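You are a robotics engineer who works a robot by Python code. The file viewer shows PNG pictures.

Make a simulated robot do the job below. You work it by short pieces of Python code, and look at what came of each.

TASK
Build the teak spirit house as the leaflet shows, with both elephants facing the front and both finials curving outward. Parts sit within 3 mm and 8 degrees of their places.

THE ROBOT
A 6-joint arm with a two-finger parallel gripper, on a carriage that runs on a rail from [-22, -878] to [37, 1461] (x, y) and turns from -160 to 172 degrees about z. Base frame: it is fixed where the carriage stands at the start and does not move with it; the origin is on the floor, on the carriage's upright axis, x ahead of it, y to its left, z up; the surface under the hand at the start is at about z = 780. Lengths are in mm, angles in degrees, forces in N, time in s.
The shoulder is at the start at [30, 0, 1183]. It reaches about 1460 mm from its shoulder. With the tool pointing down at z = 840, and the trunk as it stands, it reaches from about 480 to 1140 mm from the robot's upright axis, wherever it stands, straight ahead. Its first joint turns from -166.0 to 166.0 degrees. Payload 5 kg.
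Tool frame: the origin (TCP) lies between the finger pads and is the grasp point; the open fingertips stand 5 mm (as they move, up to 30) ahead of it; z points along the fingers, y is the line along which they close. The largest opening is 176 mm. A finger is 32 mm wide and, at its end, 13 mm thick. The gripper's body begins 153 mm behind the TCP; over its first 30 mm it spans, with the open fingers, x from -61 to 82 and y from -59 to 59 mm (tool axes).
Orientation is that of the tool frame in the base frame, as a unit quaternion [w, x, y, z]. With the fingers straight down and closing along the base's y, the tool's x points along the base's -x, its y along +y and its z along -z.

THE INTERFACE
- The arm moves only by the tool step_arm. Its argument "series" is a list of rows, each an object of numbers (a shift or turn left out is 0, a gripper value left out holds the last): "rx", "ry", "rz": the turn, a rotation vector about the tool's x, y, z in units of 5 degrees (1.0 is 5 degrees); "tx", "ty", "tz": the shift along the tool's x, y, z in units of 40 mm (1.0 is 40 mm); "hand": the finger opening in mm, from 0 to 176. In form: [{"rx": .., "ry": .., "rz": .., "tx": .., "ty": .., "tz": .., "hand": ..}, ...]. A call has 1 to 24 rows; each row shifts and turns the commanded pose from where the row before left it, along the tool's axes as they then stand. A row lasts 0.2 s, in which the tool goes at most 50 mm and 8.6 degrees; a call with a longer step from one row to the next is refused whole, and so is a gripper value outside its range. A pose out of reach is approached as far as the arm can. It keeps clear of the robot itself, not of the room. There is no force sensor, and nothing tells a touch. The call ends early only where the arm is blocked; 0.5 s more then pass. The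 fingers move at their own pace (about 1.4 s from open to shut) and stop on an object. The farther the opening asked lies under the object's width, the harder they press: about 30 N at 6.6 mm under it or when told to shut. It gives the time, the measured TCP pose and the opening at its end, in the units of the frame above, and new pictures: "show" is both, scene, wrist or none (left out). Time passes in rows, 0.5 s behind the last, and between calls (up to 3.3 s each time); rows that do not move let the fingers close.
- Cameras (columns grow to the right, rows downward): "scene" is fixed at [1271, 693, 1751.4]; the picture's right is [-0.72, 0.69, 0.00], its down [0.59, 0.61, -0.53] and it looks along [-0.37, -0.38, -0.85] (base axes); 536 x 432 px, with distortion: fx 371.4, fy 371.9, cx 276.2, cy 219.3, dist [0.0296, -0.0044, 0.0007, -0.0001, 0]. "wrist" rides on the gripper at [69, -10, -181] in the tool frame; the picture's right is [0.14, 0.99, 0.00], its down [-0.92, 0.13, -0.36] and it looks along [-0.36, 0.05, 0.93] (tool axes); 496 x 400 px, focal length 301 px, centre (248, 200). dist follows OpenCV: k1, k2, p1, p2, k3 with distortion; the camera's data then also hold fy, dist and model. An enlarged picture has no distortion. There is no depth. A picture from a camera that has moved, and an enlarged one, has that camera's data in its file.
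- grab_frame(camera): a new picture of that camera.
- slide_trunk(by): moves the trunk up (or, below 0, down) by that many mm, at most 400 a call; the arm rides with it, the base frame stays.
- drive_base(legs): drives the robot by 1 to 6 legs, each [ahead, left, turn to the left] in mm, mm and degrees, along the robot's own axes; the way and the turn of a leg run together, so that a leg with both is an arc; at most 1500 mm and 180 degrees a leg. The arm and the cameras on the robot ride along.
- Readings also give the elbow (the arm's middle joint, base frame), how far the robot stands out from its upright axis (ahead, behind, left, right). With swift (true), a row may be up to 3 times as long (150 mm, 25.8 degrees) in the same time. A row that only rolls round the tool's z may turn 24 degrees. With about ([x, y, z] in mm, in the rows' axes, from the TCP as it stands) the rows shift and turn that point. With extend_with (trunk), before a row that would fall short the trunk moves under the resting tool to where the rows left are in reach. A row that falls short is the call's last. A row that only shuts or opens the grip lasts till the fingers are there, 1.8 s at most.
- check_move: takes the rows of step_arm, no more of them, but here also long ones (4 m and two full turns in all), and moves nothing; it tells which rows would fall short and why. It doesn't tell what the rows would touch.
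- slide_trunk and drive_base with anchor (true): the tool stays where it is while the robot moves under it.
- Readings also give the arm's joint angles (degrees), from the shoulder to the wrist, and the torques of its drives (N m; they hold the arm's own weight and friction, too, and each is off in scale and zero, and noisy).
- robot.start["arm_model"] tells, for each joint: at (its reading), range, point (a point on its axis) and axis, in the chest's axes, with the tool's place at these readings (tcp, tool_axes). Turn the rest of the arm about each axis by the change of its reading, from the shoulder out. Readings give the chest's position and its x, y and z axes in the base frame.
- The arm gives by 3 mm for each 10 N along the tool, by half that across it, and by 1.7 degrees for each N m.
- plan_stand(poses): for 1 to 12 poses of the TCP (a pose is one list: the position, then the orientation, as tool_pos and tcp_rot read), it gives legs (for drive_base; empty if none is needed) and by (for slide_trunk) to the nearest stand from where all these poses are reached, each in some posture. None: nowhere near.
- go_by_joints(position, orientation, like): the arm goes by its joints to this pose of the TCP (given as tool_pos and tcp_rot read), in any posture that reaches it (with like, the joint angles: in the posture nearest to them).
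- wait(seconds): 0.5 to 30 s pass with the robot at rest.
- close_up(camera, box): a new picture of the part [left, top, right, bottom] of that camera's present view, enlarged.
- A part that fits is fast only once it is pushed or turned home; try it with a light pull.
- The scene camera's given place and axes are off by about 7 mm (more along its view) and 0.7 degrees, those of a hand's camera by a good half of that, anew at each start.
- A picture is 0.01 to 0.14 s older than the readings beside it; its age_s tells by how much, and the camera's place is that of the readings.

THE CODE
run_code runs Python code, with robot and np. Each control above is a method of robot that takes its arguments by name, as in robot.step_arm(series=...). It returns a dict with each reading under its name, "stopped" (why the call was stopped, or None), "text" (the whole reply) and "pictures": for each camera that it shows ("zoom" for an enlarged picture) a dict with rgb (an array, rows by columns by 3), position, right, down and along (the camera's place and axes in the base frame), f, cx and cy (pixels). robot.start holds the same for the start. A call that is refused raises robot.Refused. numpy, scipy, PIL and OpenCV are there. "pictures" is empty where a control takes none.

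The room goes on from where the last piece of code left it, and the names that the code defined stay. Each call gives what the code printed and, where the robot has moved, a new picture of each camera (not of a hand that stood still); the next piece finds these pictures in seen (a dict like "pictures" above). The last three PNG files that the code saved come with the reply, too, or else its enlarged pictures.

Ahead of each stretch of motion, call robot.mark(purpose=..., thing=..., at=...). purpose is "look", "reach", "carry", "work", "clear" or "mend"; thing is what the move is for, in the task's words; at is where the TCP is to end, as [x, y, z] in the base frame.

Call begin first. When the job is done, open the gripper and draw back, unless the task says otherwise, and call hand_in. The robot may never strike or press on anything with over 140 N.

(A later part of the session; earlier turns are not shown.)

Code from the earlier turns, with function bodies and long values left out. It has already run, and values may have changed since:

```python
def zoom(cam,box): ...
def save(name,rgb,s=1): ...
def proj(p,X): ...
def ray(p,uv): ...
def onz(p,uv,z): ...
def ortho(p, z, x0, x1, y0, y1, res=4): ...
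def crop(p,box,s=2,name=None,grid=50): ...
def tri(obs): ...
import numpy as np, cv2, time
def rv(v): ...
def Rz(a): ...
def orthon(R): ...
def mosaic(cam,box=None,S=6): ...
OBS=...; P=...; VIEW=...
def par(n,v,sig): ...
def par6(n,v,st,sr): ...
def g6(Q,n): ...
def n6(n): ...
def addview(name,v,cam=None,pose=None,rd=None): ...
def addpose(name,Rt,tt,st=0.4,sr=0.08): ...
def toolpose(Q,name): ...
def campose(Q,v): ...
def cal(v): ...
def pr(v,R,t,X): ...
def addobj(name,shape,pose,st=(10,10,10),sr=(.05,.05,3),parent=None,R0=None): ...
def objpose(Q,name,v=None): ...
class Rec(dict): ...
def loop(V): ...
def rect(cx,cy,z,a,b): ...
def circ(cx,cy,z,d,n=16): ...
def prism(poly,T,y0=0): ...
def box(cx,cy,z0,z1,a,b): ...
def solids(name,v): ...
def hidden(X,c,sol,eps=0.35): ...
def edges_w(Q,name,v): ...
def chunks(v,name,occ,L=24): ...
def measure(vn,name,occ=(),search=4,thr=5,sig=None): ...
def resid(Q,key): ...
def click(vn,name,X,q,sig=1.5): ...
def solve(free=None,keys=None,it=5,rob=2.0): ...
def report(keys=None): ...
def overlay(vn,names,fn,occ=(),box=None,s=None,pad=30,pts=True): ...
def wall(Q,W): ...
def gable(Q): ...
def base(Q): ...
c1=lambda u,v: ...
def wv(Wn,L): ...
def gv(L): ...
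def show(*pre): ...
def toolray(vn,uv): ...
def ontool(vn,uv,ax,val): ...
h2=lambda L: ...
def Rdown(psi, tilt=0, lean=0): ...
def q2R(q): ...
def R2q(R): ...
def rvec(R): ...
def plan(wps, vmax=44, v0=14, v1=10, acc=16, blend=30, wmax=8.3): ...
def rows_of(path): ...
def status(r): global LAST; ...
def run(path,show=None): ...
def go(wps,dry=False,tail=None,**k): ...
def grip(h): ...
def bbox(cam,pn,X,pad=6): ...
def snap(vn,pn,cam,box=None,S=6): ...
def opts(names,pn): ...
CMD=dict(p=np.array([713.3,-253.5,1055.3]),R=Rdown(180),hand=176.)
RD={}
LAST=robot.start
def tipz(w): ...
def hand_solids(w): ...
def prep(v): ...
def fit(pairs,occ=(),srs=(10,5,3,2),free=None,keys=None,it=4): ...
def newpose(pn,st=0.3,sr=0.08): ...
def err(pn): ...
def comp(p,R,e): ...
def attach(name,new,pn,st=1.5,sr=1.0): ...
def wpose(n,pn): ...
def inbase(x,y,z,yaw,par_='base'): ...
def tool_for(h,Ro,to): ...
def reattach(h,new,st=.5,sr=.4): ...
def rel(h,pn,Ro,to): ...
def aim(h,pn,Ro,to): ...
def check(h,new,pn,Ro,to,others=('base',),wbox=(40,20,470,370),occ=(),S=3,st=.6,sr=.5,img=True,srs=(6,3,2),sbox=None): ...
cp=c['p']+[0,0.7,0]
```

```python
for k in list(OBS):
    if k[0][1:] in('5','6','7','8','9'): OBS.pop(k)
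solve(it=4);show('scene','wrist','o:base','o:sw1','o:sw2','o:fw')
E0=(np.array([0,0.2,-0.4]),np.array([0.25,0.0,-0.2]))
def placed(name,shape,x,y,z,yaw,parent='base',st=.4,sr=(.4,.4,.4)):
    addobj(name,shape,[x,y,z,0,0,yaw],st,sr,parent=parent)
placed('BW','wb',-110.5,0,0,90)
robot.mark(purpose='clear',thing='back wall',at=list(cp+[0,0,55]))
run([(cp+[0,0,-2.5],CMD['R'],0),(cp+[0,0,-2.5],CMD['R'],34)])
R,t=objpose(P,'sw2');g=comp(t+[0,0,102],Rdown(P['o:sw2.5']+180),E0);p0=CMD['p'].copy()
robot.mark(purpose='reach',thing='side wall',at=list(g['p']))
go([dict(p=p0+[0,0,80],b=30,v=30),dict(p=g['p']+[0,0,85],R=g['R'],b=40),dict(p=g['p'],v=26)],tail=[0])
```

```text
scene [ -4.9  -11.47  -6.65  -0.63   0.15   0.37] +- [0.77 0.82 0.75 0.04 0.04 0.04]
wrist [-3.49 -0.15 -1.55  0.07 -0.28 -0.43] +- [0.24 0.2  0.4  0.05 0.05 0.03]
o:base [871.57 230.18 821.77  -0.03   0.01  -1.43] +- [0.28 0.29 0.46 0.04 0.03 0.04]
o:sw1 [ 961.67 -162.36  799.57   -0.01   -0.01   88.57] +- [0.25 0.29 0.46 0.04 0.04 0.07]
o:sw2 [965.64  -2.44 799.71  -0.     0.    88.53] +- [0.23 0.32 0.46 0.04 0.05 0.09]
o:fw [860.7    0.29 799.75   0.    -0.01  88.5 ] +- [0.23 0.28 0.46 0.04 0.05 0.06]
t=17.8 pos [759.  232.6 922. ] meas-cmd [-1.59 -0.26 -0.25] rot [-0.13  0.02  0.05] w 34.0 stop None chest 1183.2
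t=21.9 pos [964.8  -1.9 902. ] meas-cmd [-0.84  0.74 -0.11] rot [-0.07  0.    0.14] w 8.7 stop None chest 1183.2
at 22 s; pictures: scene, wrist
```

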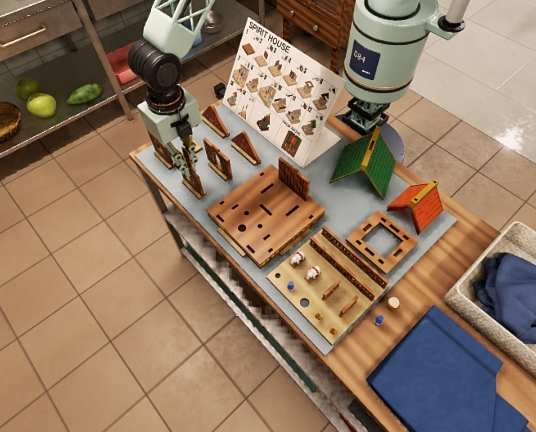

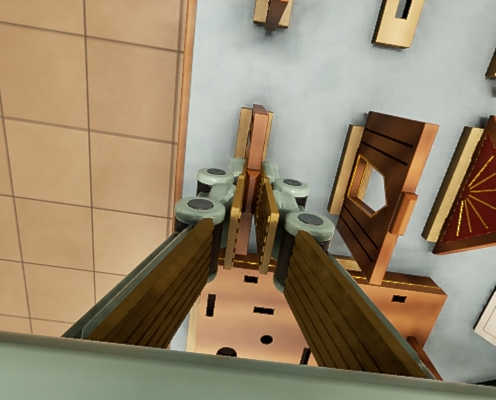

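```python
NP=[10]
def pn_new(st=.7,sr=.12):
    pn='p%d'%NP[0];NP[0]+=1;newpose(pn,st,sr);return pn
def grasp_check(name,h,others,occ=(),wbox=(40,20,470,370),img=True,st=1.0,sr=.6):
    pn=pn_new();wv,sv='w'+pn[1:],'s'+pn[1:]
    prep(snap(wv,pn,'wrist',wbox,3))
    pairs=[(wv,o) for o in others];fr=lambda n:n.startswith('p:'+pn+'.') or n.startswith('o:'+h+'.')
    fit(pairs,list(others)+[name]+list(occ),srs=(8,4,2),free=fr,keys=pairs)
    attach(name,h,pn,st,sr)
    prep(snap(sv,pn,'scene',bbox('scene',pn,opts([h],pn),8)))
    pairs+=[(wv,h),(sv,h)];al=list(others)+[h]+list(occ)
    fit(pairs,al,srs=(6,3,2),free=fr,keys=pairs)
    report([k for k in pairs if k in OBS]);show('p:'+pn,'o:'+h);print('err',*[x.round(2) for x in err(pn)]);print(wpose(h,pn))
    if img: both(wv,sv,al)
    return pn
def both(wv,sv,al,fn='a.png',H=760):
    A=overlay(wv,al,None);B=overlay(sv,al,None)
    f=lambda I:cv2.resize(I,None,fx=H/max(I.shape[:2]),fy=H/max(I.shape[:2]),interpolation=cv2.INTER_AREA)
    A,B=f(A),f(B);h=max(A.shape[0],B.shape[0]);pad=lambda I:np.pad(I,((0,h-I.shape[0]),(0,4),(0,0)))
    save(fn,np.concatenate([pad(A),pad(B)],1))
def check(h,new,pn,Ro,to,others=('base',),wbox=(40,20,470,370),occ=(),S=3,st=.6,sr=.5,img=True,srs=(6,3,2),sbox=None,freeo=()):
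    reattach(h,new,st,sr);wv,sv='w'+pn[1:],'s'+pn[1:]
    prep(snap(wv,pn,'wrist',wbox,S));prep(snap(sv,pn,'scene',sbox or bbox('scene',pn,opts([new]+list(freeo),pn),10)))
    pairs=[(wv,o) for o in others]+[(wv,new),(sv,new)]+[(sv,o) for o in others]+[(v,o) for o in freeo for v in(wv,sv)]
    fr=lambda n:n.startswith(('p:'+pn+'.','o:'+new+'.')+tuple('o:'+o+'.' for o in freeo))
    al=list(others)+[new]+list(occ)+list(freeo)
    fit(pairs[:len(others)],al,srs=(8,4),free=fr,keys=pairs[:len(others)])
    fit(pairs,al,srs=srs,free=fr,keys=pairs)
    report([k for k in pairs if k in OBS]);show('p:'+pn,'o:'+new,*['o:'+o for o in freeo]);print('err',*[x.round(2) for x in err(pn)]);print('REL',*rel(new,pn,Ro,to))
    if img: both(wv,sv,al)
pn=grasp_check('sw2','h1',['base','fw','g2'],['BW','sw1'],img=False)
T=inbase(-55,55.5,0,0);p,R=tool_for('h1',*T);c=comp(p,R,E0);p0=CMD['p'].copy();print(c['p'],rvec(c['R']@CMD['R'].T))
robot.mark(purpose='carry',thing='side wall',at=list(p))
bx=objpose(P,'base')[0][:,0]
go([dict(p=p0+[0,0,20],v=14,b=0),dict(p=p0+[0,0,70],b=25),dict(p=c['p']+bx*70+[0,0,45],R=c['R'],b=50),dict(p=c['p']+bx*3+[0,0,20],v=25)])
pn=pn_new();check('h1','h1a',pn,*T,freeo=['BW'])
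```

```text
p10 camtool-cmd [-1.15  0.32 -0.87] [0.03 0.06 0.22] cam-read(tool) [0.42 0.3  0.75] [-0.06 -0.11 -0.08]
('w10', 'base') 32 med 0.20 in 1.00
('w10', 'fw') 58 med 0.49 in 0.90
('w10', 'g2') 23 med 0.28 in 0.91
('w10', 'h1') 30 med 0.78 in 0.90
('s10', 'h1') 23 med 0.57 in 1.00
p:p10 [ 0.67 -0.25  0.84  0.01 -0.04 -0.02] +- [0.1  0.09 0.17 0.04 0.03 0.03]
o:h1 [ -0.47  -0.42 102.8   -0.38   0.31   0.32] +- [0.17 0.11 0.26 0.08 0.11 0.09]
err [-0.33  0.28  0.35] [-0.01 -0.01  0.15]
(array([965.75,  -2.35, 799.66]), array([-0.38,  0.31]), np.float64(88.84))
[817.39930389 286.65165933 924.94302166] [  0.3147771   -0.17311619 -89.92159123]
t=25.9 pos [818.3 286.2 944.4] meas-cmd [-2.1  -0.38 -0.54] rot [0.14 0.06 0.39] w 8.7 stop None chest 1183.2
p11 camtool-cmd [-1.09 -0.02 -1.34] [0.16 0.01 0.25] cam-read(tool) [-1.    0.37  0.8 ] [-0.03 -0.05  0.14]
('w11', 'base') 120 med 0.18 in 1.00
('w11', 'h1a') 26 med 0.54 in 0.73
('s11', 'h1a') 27 med 0.19 in 1.00
('s11', 'base') 28 med 0.27 in 1.00
('w11', 'BW') 52 med 0.47 in 1.00
('s11', 'BW') 10 med 0.09 in 1.00
p:p11 [ 0.73  0.48  0.11 -0.02 -0.04 -0.07] +- [0.13 0.13 0.14 0.05 0.05 0.03]
o:h1a [ -0.17  -0.47 102.06  -0.3    0.21   0.4 ] +- [0.19 0.11 0.22 0.07 0.12 0.09]
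o:BW [-110.55   -0.12   -0.85   -0.09   -0.35   90.23] +- [0.16 0.2  0.25 0.12 0.16 0.07]
err [-0.86  0.28 -0.84] [ 0.13 -0.    0.25]
REL [ 1.84 -0.22 20.3 ] [-0.04 -0.11  0.53]
at 26 s; pictures: scene, wrist, a.png
```

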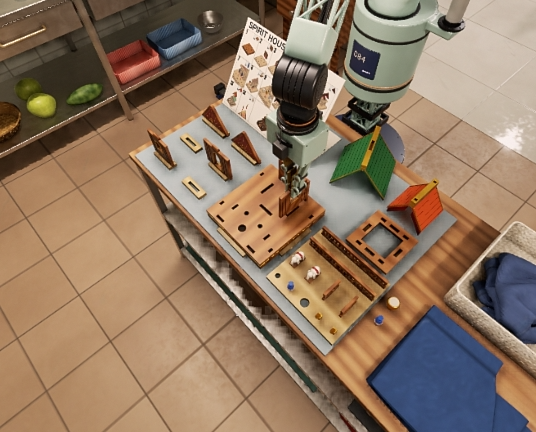

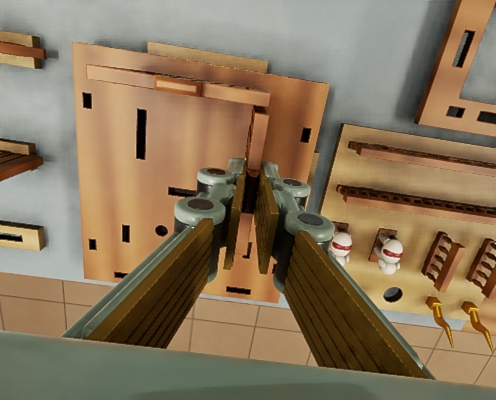

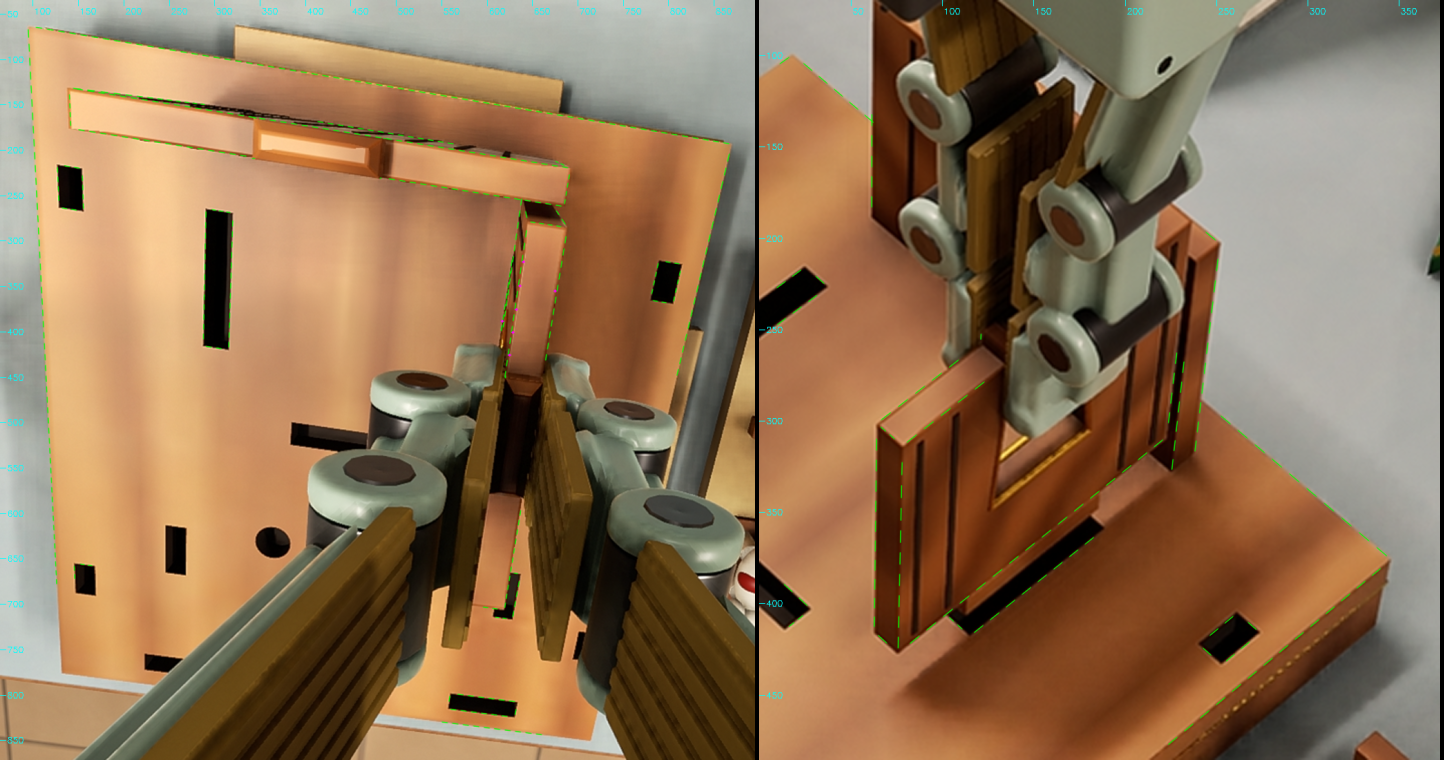

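```python
prep(snap('w11t',pn,'wrist',[320,0,496,375],5));crop(VIEW['w11t'],[0,560,880,1875],0.9,'b.png')
def insert(h,pn,T,thing,press=4,mid=13,v=7):
    c=aim(h,pn,*T);robot.mark(purpose='work',thing=thing,at=list(c['p']))
    go([dict(p=c['p']+[0,0,mid],R=c['R'],v=8,b=2),dict(p=c['p']+[0,0,-press],v=v)],v1=6);return c
c=insert('h1a',pn,T,'side wall')
pn=pn_new();check('h1a','h1b',pn,*T,occ=['BW'])
```

```text
t=27.0 pos [817.4 285.4 924.3] meas-cmd [-1.36 -1.35  3.66] rot [ 0.1   0.18 -0.11] w 8.7 stop None chest 1183.4
p12 camtool-cmd [-0.3  -0.89  4.75] [ 0.07  0.15 -0.1 ] cam-read(tool) [-1.04  0.5  -1.1 ] [ 0.02 -0.03 -0.01]
('w12', 'base') 122 med 0.14 in 1.00
('w12', 'h1b') 27 med 0.81 in 0.59
('s12', 'h1b') 23 med 0.21 in 1.00
('s12', 'base') 27 med 0.31 in 1.00
p:p12 [ 0.23  1.4  -0.6   0.03 -0.05  0.07] +- [0.12 0.14 0.14 0.06 0.05 0.03]
o:h1b [ -0.12  -0.52 102.3   -0.31   0.2    0.43] +- [0.2  0.11 0.25 0.08 0.12 0.1 ]
err [-0.6   0.28  3.6 ] [ 0.12  0.12 -0.03]
REL [-0.   -0.07  0.19] [-0.02  0.11 -0.25]
at 27 s; pictures: scene, wrist, b.png, a.png
```

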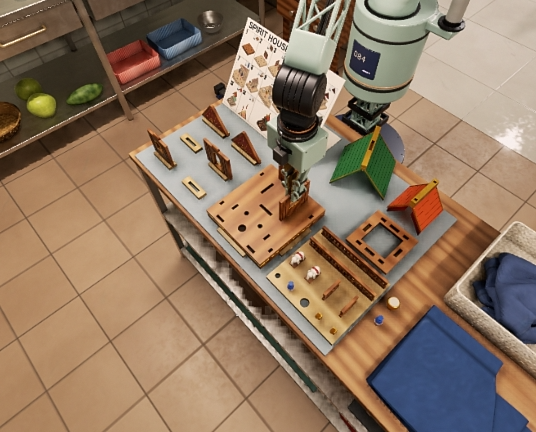

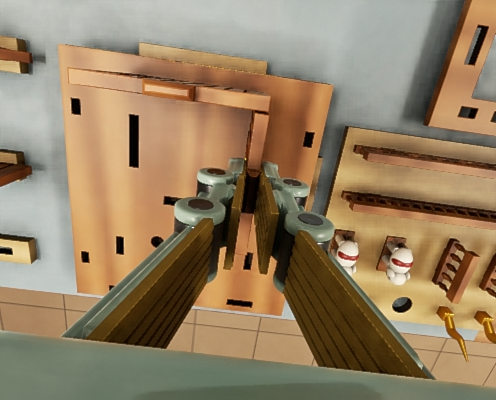

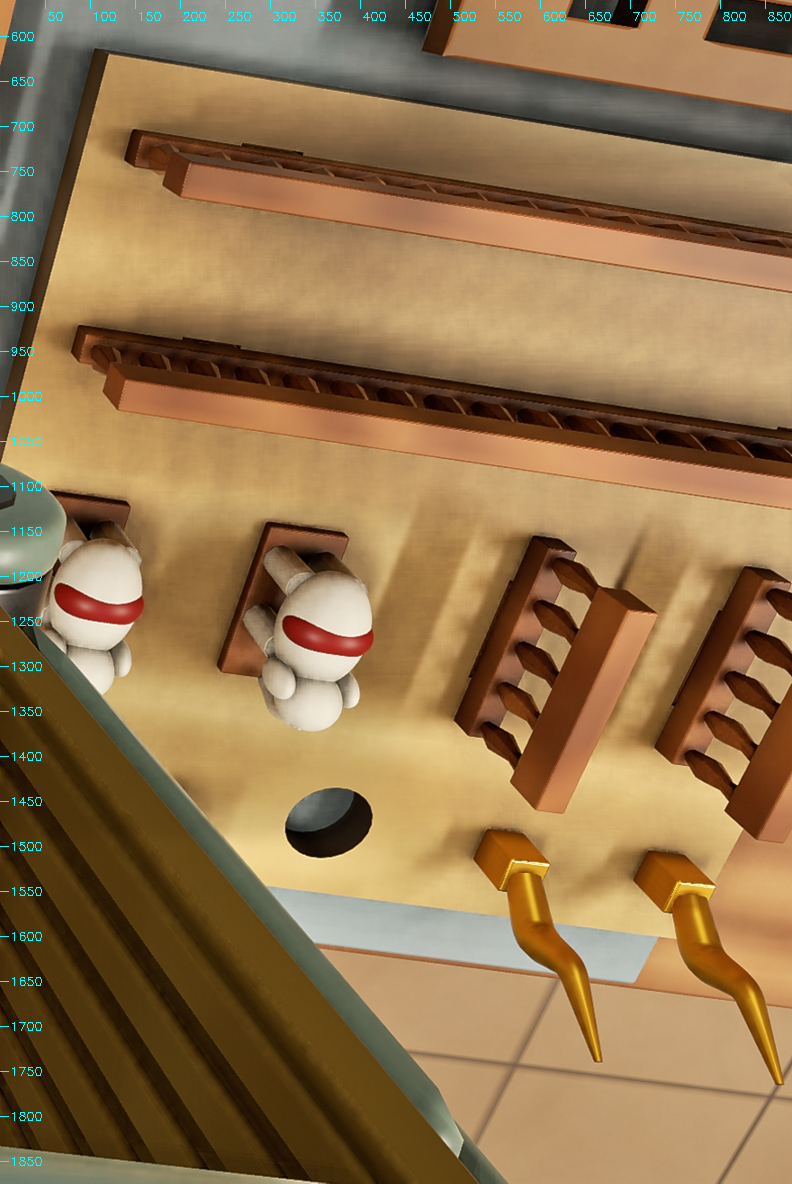

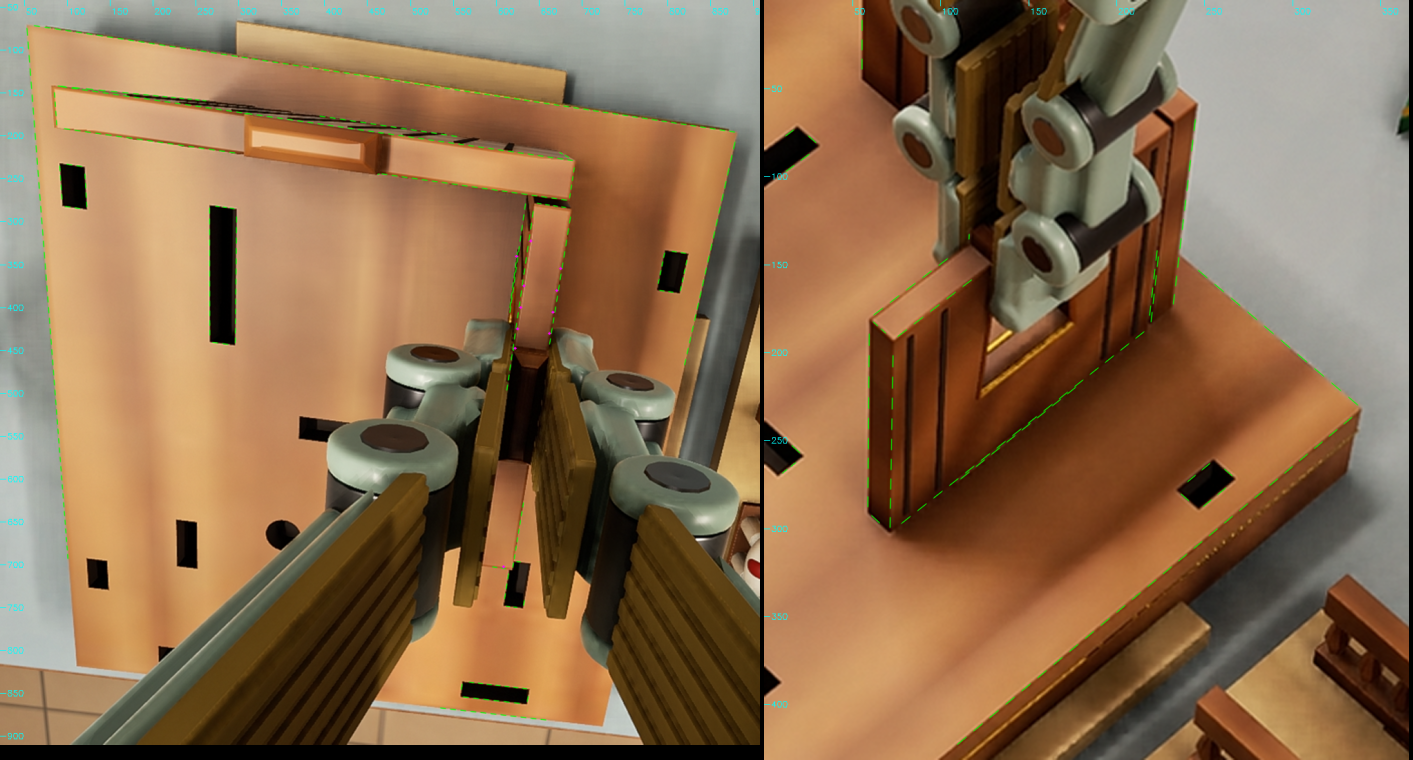

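```python
def release(c,thing,w=34,up=60):
    robot.mark(purpose='clear',thing=thing,at=list(c['p']+[0,0,up]))
    run([(c['p']+[0,0,-1.5],CMD['R'],CMD['hand']),(c['p']+[0,0,-1.5],CMD['R'],w)])
E0=(np.array([-0.3,0.25,-0.2]),np.array([0.12,0.0,0.0]))
release(c,'side wall');placed('SL','ws',-55,55.5,0,0)
R,t=objpose(P,'sw1');g=comp(t+[0,0,102],Rdown(P['o:sw1.5']+180),E0);p0=CMD['p'].copy()
robot.mark(purpose='reach',thing='side wall',at=list(g['p']))
go([dict(p=p0+[0,0,75],b=25,v=30),dict(p=g['p']+[0,0,85],R=g['R'],b=35),dict(p=g['p'],v=26)],tail=[0])
pn=grasp_check('sw1','h2',['base','fw','g1'],['BW','SL'],img=True)
```

```text
t=27.9 pos [820.  286.9 922.4] meas-cmd [ 1.24  0.15 -0.74] rot [-0.02  0.18 -0.11] w 34.0 stop None chest 1183.2
t=32.8 pos [ 961.2 -161.5  901.8] meas-cmd [-0.77  1.11  0.03] rot [ 0.12 -0.16 -0.03] w 8.6 stop None chest 1183.2
p13 camtool-cmd [-1.65  0.69  1.45] [ 0.23 -0.1  -0.06] cam-read(tool) [ 0.45  0.87 -1.42] [-0.07 -0.11  0.03]
('w13', 'g1') 22 med 0.12 in 1.00
('w13', 'h2') 29 med 0.30 in 1.00
('s13', 'h2') 21 med 0.56 in 1.00
p:p13 [ 0.06 -0.6  -0.08  0.02 -0.03  0.01] +- [0.19 0.3  0.35 0.1  0.07 0.08]
o:h2 [  0.33  -0.4  103.14  -0.38   0.35   0.1 ] +- [0.18 0.12 0.34 0.07 0.11 0.1 ]
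err [-1.15  0.3   0.66] [ 0.2  -0.16 -0.03]
(array([ 961.51, -162.51,  799.28]), array([-0.4 ,  0.31]), np.float64(88.64))
at 33 s; pictures: scene, wrist, a.png
```

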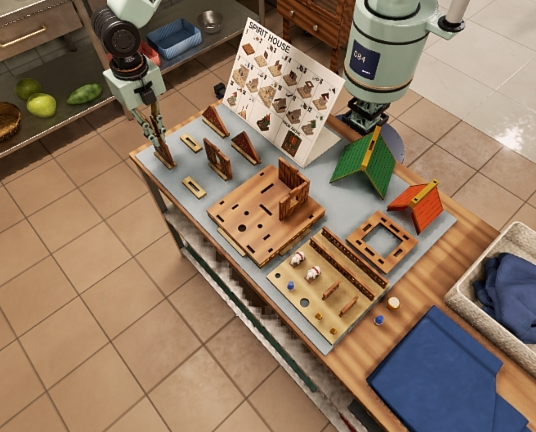

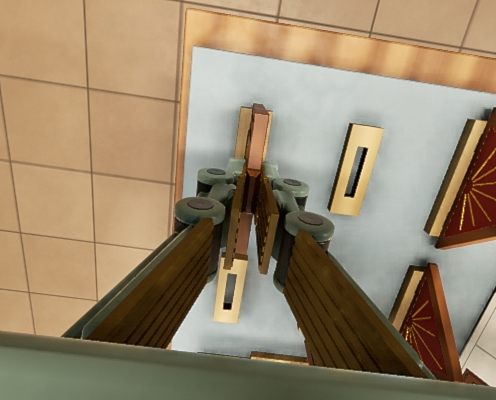

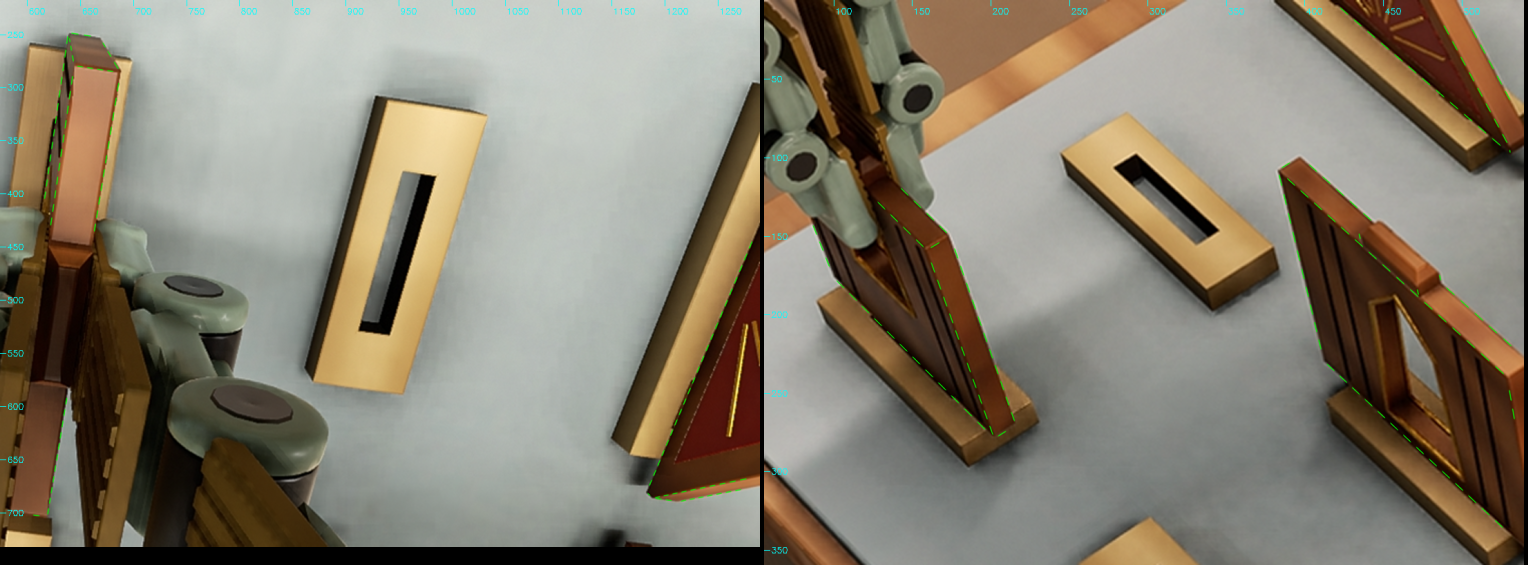

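```python
T=inbase(-55,-55.5,0,0);p,R=tool_for('h2',*T);c=comp(p,R,E0);p0=CMD['p'].copy();print(c['p'])
robot.mark(purpose='carry',thing='side wall',at=list(p))
go([dict(p=p0+[0,0,20],v=14,b=0),dict(p=p0+[0,0,70],b=25),dict(p=[950,c['p'][1]-3,c['p'][2]+45],R=c['R'],b=70),dict(p=c['p']+bx*3+[0,0,20],v=30)])
pn=pn_new();check('h2','h2a',pn,*T,freeo=['BW','SL'])
```

```text
[815.13184293 175.85048694 925.14553373]
t=37.3 pos [818.2 174.9 947.5] meas-cmd [ 0.07 -0.88  2.35] rot [0.15 0.16 0.16] w 8.6 stop None chest 1183.2
p14 camtool-cmd [ 0.65 -0.63  0.71] [0.24 0.06 0.07] cam-read(tool) [-0.57  0.25  1.65] [-0.1  -0.1   0.09]
('w14', 'base') 88 med 0.15 in 1.00
('w14', 'h2a') 30 med 0.71 in 0.87
('s14', 'h2a') 31 med 0.29 in 1.00
('s14', 'base') 70 med 0.11 in 1.00
('w14', 'BW') 70 med 0.24 in 0.94
('s14', 'BW') 34 med 0.17 in 1.00
('w14', 'SL') 45 med 0.40 in 0.96
('s14', 'SL') 38 med 0.21 in 0.97
p:p14 [-0.71  1.07 -0.89  0.05 -0.14 -0.06] +- [0.13 0.13 0.16 0.06 0.05 0.04]
o:h2a [  0.61  -0.44 101.94  -0.43   0.37   0.  ] +- [0.17 0.11 0.2  0.07 0.12 0.09]
o:BW [-110.63   -0.38    0.06   -0.1    -0.08   90.22] +- [0.11 0.14 0.17 0.07 0.1  0.07]
o:SL [-54.93  55.62  -0.06  -0.09   0.11  -0.2 ] +- [0.15 0.11 0.15 0.08 0.11 0.08]
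err [-0.35  0.32  0.64] [ 0.25 -0.03  0.05]
REL [ 2.71  0.25 22.04] [ 0.08 -0.01 -0.05]
at 37 s; pictures: scene, wrist, a.png
```

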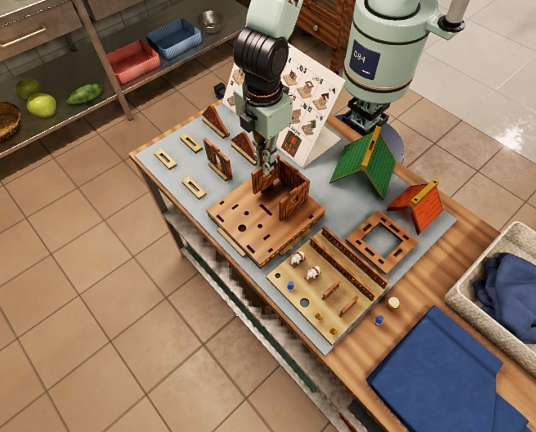

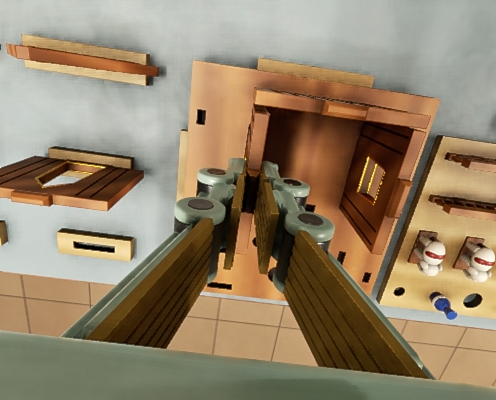

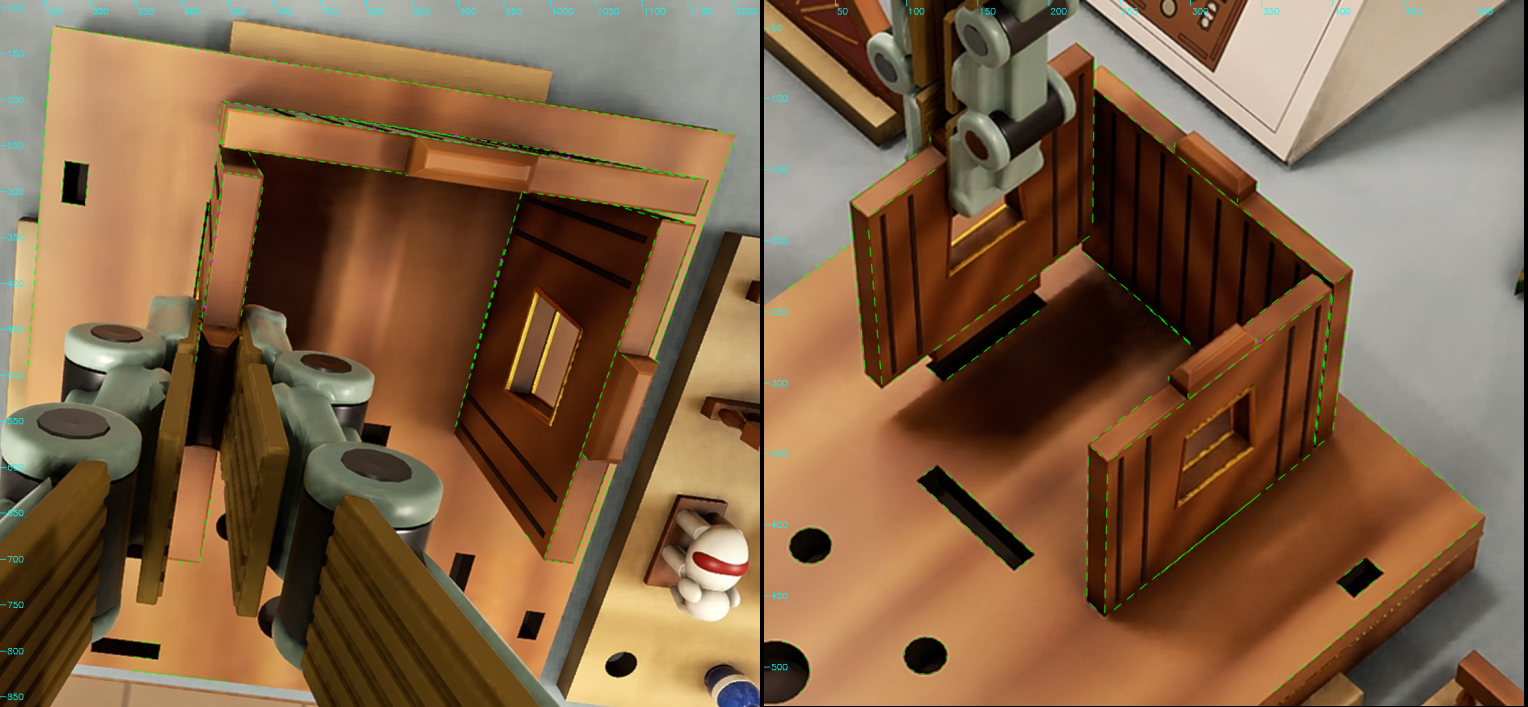

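```python
c=insert('h2a',pn,T,'side wall',press=4.5)
pn=pn_new();check('h2a','h2b',pn,*T,occ=['BW','SL'])
```

```text
t=38.4 pos [814.7 177.  923.8] meas-cmd [-0.74  1.28  5.19] rot [0.22 0.15 0.11] w 8.6 stop None chest 1183.3
p15 camtool-cmd [-0.25 -1.14  6.44] [ 0.15 -0.05  0.  ] cam-read(tool) [-0.56 -2.39 -1.26] [ 0.07 -0.2   0.11]
('w15', 'base') 79 med 0.18 in 1.00
('w15', 'h2b') 28 med 0.66 in 0.93
('s15', 'h2b') 25 med 0.26 in 1.00
('s15', 'base') 46 med 0.10 in 1.00
p:p15 [ 0.2   0.4  -0.59  0.02 -0.1  -0.01] +- [0.13 0.17 0.19 0.08 0.06 0.05]
o:h2b [  0.94  -0.27 101.91  -0.35   0.42  -0.03] +- [0.19 0.12 0.2  0.08 0.12 0.09]
err [-0.29  0.47  5.23] [ 0.2  -0.06  0.04]
REL [-0.23  0.24  0.12] [ 0.03  0.03 -0.04]
at 38 s; pictures: scene, wrist, a.png
```

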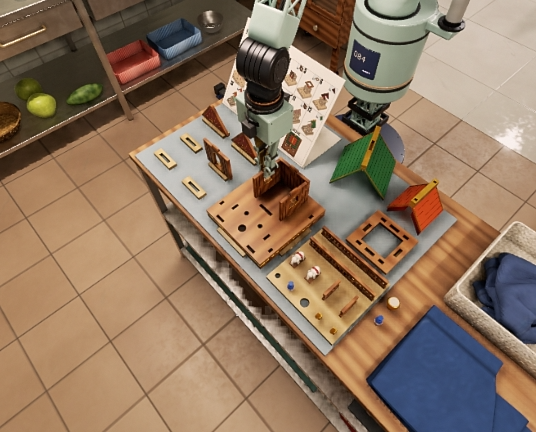

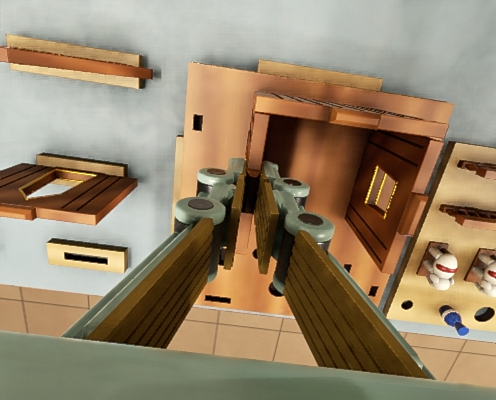

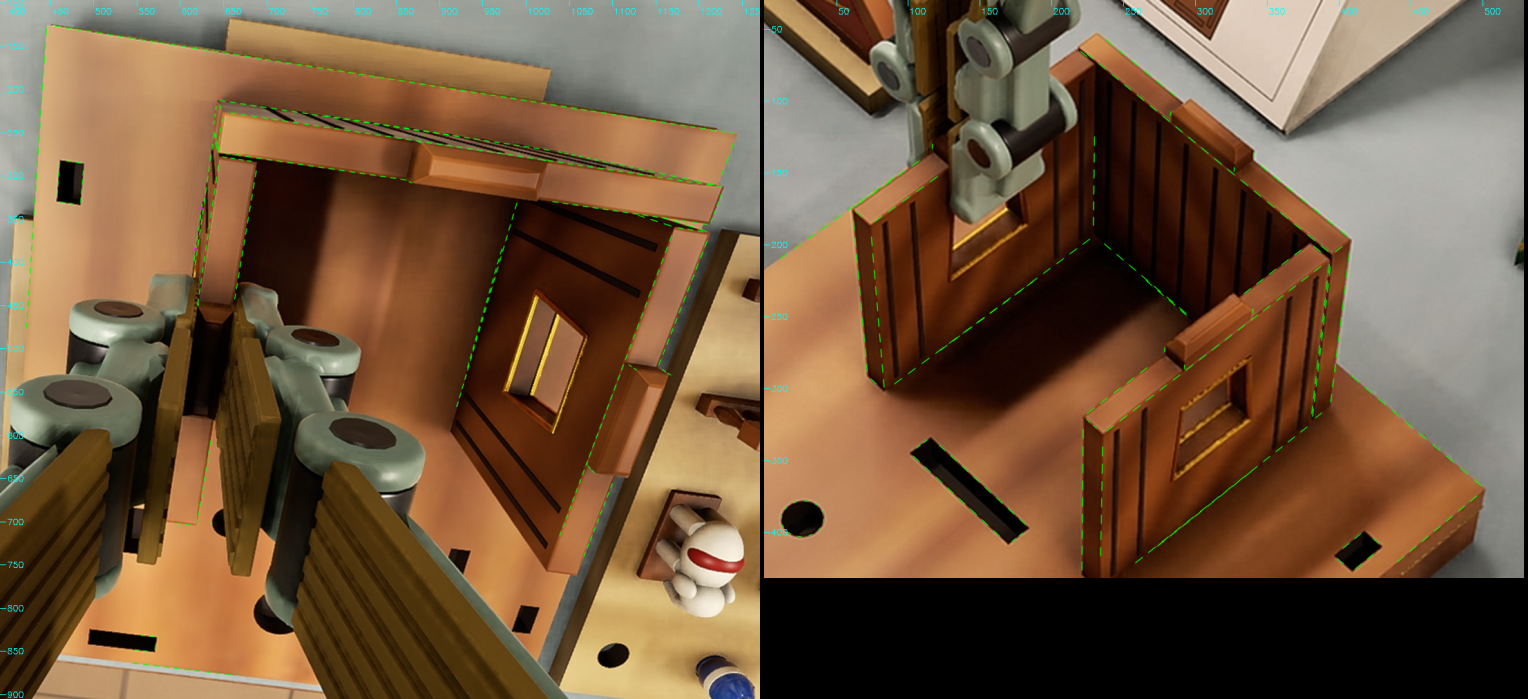

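```python
E0=(np.array([-0.45,0.3,0.2]),np.array([0.17,-0.05,0.0]))
release(c,'side wall');placed('SR','ws',-55,-55.5,0,0)
R,t=objpose(P,'fw');g=comp(t+[0,0,102],Rdown(P['o:fw.5']+180),E0);p0=CMD['p'].copy()
robot.mark(purpose='reach',thing='front wall',at=list(g['p']))
go([dict(p=p0+[0,0,72],b=22,v=30),dict(p=g['p']+[0,0,85],R=g['R'],b=30),dict(p=g['p'],v=26)],tail=[0])
pn=grasp_check('fw','h3',['base','g2'],['BW','SL','SR'],img=False)
assert 7<LAST['gripper_width']<11
T=inbase(0.5,0,0,90);p,R=tool_for('h3',*T);c=comp(p,R,E0);p0=CMD['p'].copy();print(c['p'])
robot.mark(purpose='carry',thing='front wall',at=list(p))
go([dict(p=p0+[0,0,20],v=14,b=0),dict(p=p0+[12,0,70],b=22),dict(p=c['p']+bx*28+[0,-130,47],R=c['R'],b=40),dict(p=c['p']+bx*28+[0,0,40],b=30),dict(p=c['p']+bx*3+[0,0,20],v=25)])
pn=pn_new();check('h3','h3a',pn,*T,freeo=['BW','SL','SR'])
```

```text
t=39.3 pos [814.9 175.7 922.6] meas-cmd [-0.54 -0.02  0.99] rot [0.22 0.15 0.11] w 33.9 stop None chest 1183.2
t=44.2 pos [859.1   0.2 901.7] meas-cmd [-2.05  0.21  0.15] rot [ 0.17  0.11 -0.13] w 8.5 stop None chest 1183.2
p16 camtool-cmd [-1.26 -1.    0.12] [ 0.18  0.34 -0.18] cam-read(tool) [ 1.18 -0.82  0.02] [-0.23 -0.    0.06]
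('w16', 'base') 6 med 0.17 in 1.00
('w16', 'g2') 63 med 0.20 in 0.95
('w16', 'h3') 34 med 0.37 in 0.94
('s16', 'h3') 25 med 0.40 in 0.96
p:p16 [ 0.89  0.31 -0.01  0.13 -0.06 -0.05] +- [0.14 0.11 0.18 0.05 0.07 0.05]
o:h3 [ -0.09  -0.92 101.81  -0.35   0.28  -0.11] +- [0.16 0.12 0.3  0.07 0.11 0.08]
err [-0.76 -0.09  0.12] [ 0.31  0.17 -0.2 ]
(array([860.91,   0.22, 799.86]), array([-0.33,  0.27]), np.float64(88.39))
[872.567216   229.11135713 923.37602202]
t=46.9 pos [874.  229.4 944.4] meas-cmd [-1.57  0.36  1.02] rot [ 0.28  0.2  -0.1 ] w 8.5 stop None chest 1183.2
p17 camtool-cmd [-2.45  0.56  1.26] [ 0.29  0.1  -0.31] cam-read(tool) [-0.17  0.9  -0.22] [ 0.11 -0.02  0.21]
('w17', 'base') 126 med 0.10 in 1.00
('w17', 'h3a') 35 med 0.34 in 0.97
('s17', 'h3a') 29 med 0.35 in 1.00
('s17', 'base') 59 med 0.14 in 1.00
('w17', 'BW') 55 med 0.37 in 0.93
('s17', 'BW') 29 med 0.15 in 1.00
('w17', 'SL') 1 med 0.68 in 1.00
('s17', 'SL') 30 med 0.21 in 0.93
('w17', 'SR') 57 med 0.71 in 0.84
('s17', 'SR') 4 med 0.28 in 1.00
p:p17 [ 0.48  0.05 -0.71  0.   -0.14 -0.04] +- [0.12 0.12 0.1  0.05 0.05 0.02]
o:h3a [ -0.    -0.59 101.98  -0.17   0.29  -0.15] +- [0.14 0.1  0.21 0.07 0.1  0.07]
o:BW [-110.29   -0.02    0.07   -0.29   -0.29   90.06] +- [0.15 0.13 0.23 0.09 0.09 0.1 ]
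o:SL [-54.8   55.73   0.08  -0.05   0.18  -0.26] +- [0.23 0.18 0.31 0.11 0.15 0.12]
o:SR [-55.43 -55.63   0.    -0.2    0.14   0.26] +- [0.23 0.11 0.25 0.09 0.16 0.08]
err [-1.53  0.51  0.44] [ 0.29  0.02 -0.25]
REL [ 1.46  0.3  20.07] [ 0.12  0.25 -0.28]
at 47 s; pictures: scene, wrist, a.png
```

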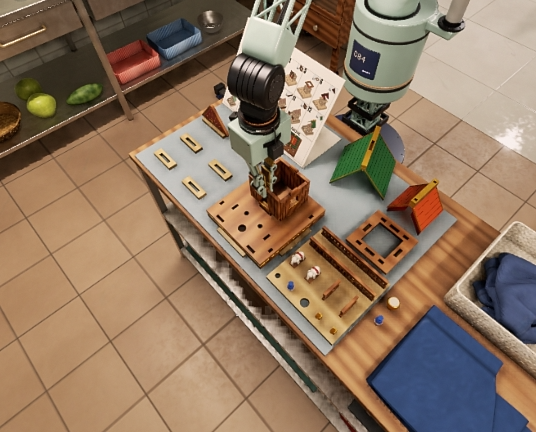

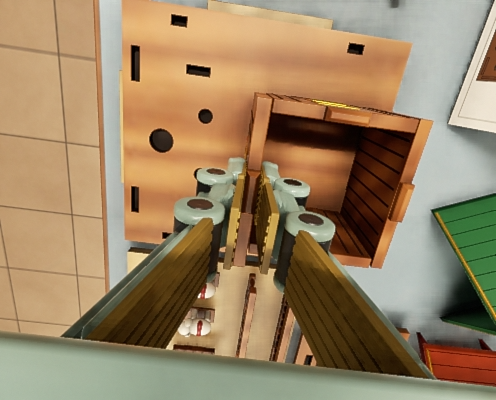

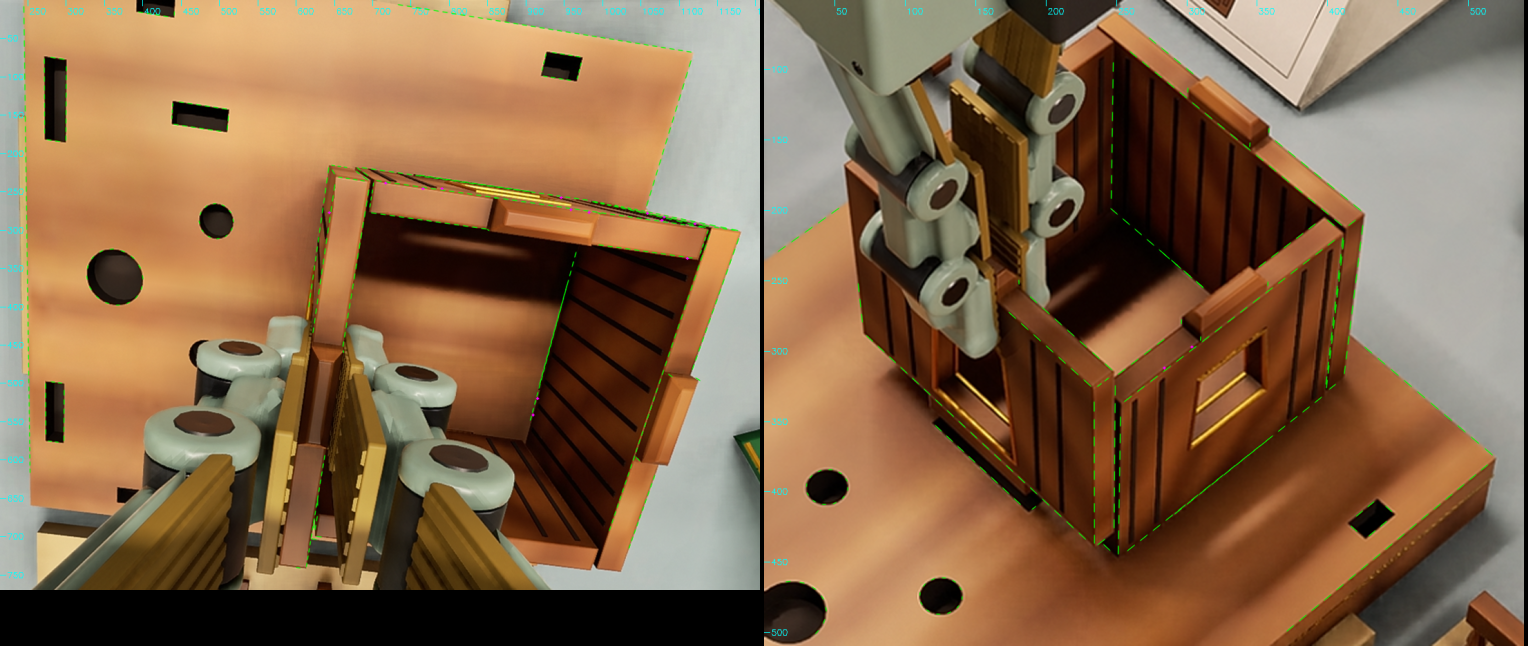

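```python
c=insert('h3a',pn,T,'front wall',press=4.5)
pn=pn_new();check('h3a','h3b',pn,*T,occ=['BW','SL','SR'])
crop(VIEW['s0'],[1330,1170,1810,1610],2.4,'b.png');
```

```text
t=47.9 pos [872.6 230.8 923.5] meas-cmd [-1.06  1.82  4.69] rot [-0.09  0.13  0.1 ] w 8.5 stop None chest 1183.3
p18 camtool-cmd [-1.07  0.08  5.4 ] [-0.05  0.01 -0.05] cam-read(tool) [ 1.74 -0.02 -0.72] [ 0.12 -0.05  0.16]
('w18', 'base') 125 med 0.09 in 1.00
('w18', 'h3b') 34 med 0.28 in 0.97
('s18', 'h3b') 22 med 0.23 in 1.00
('s18', 'base') 69 med 0.08 in 1.00
p:p18 [ 0.16  0.32 -0.26  0.07 -0.05 -0.07] +- [0.13 0.12 0.1  0.06 0.06 0.02]
o:h3b [  0.09  -0.29 102.07   0.01   0.31  -0.14] +- [0.15 0.1  0.23 0.07 0.1  0.08]
err [-0.91  1.27  4.79] [ 0.    0.03 -0.05]
REL [ 0.29  0.17 -0.24] [-0.31  0.18  0.21]
at 48 s; pictures: scene, wrist, a.png, b.png
```

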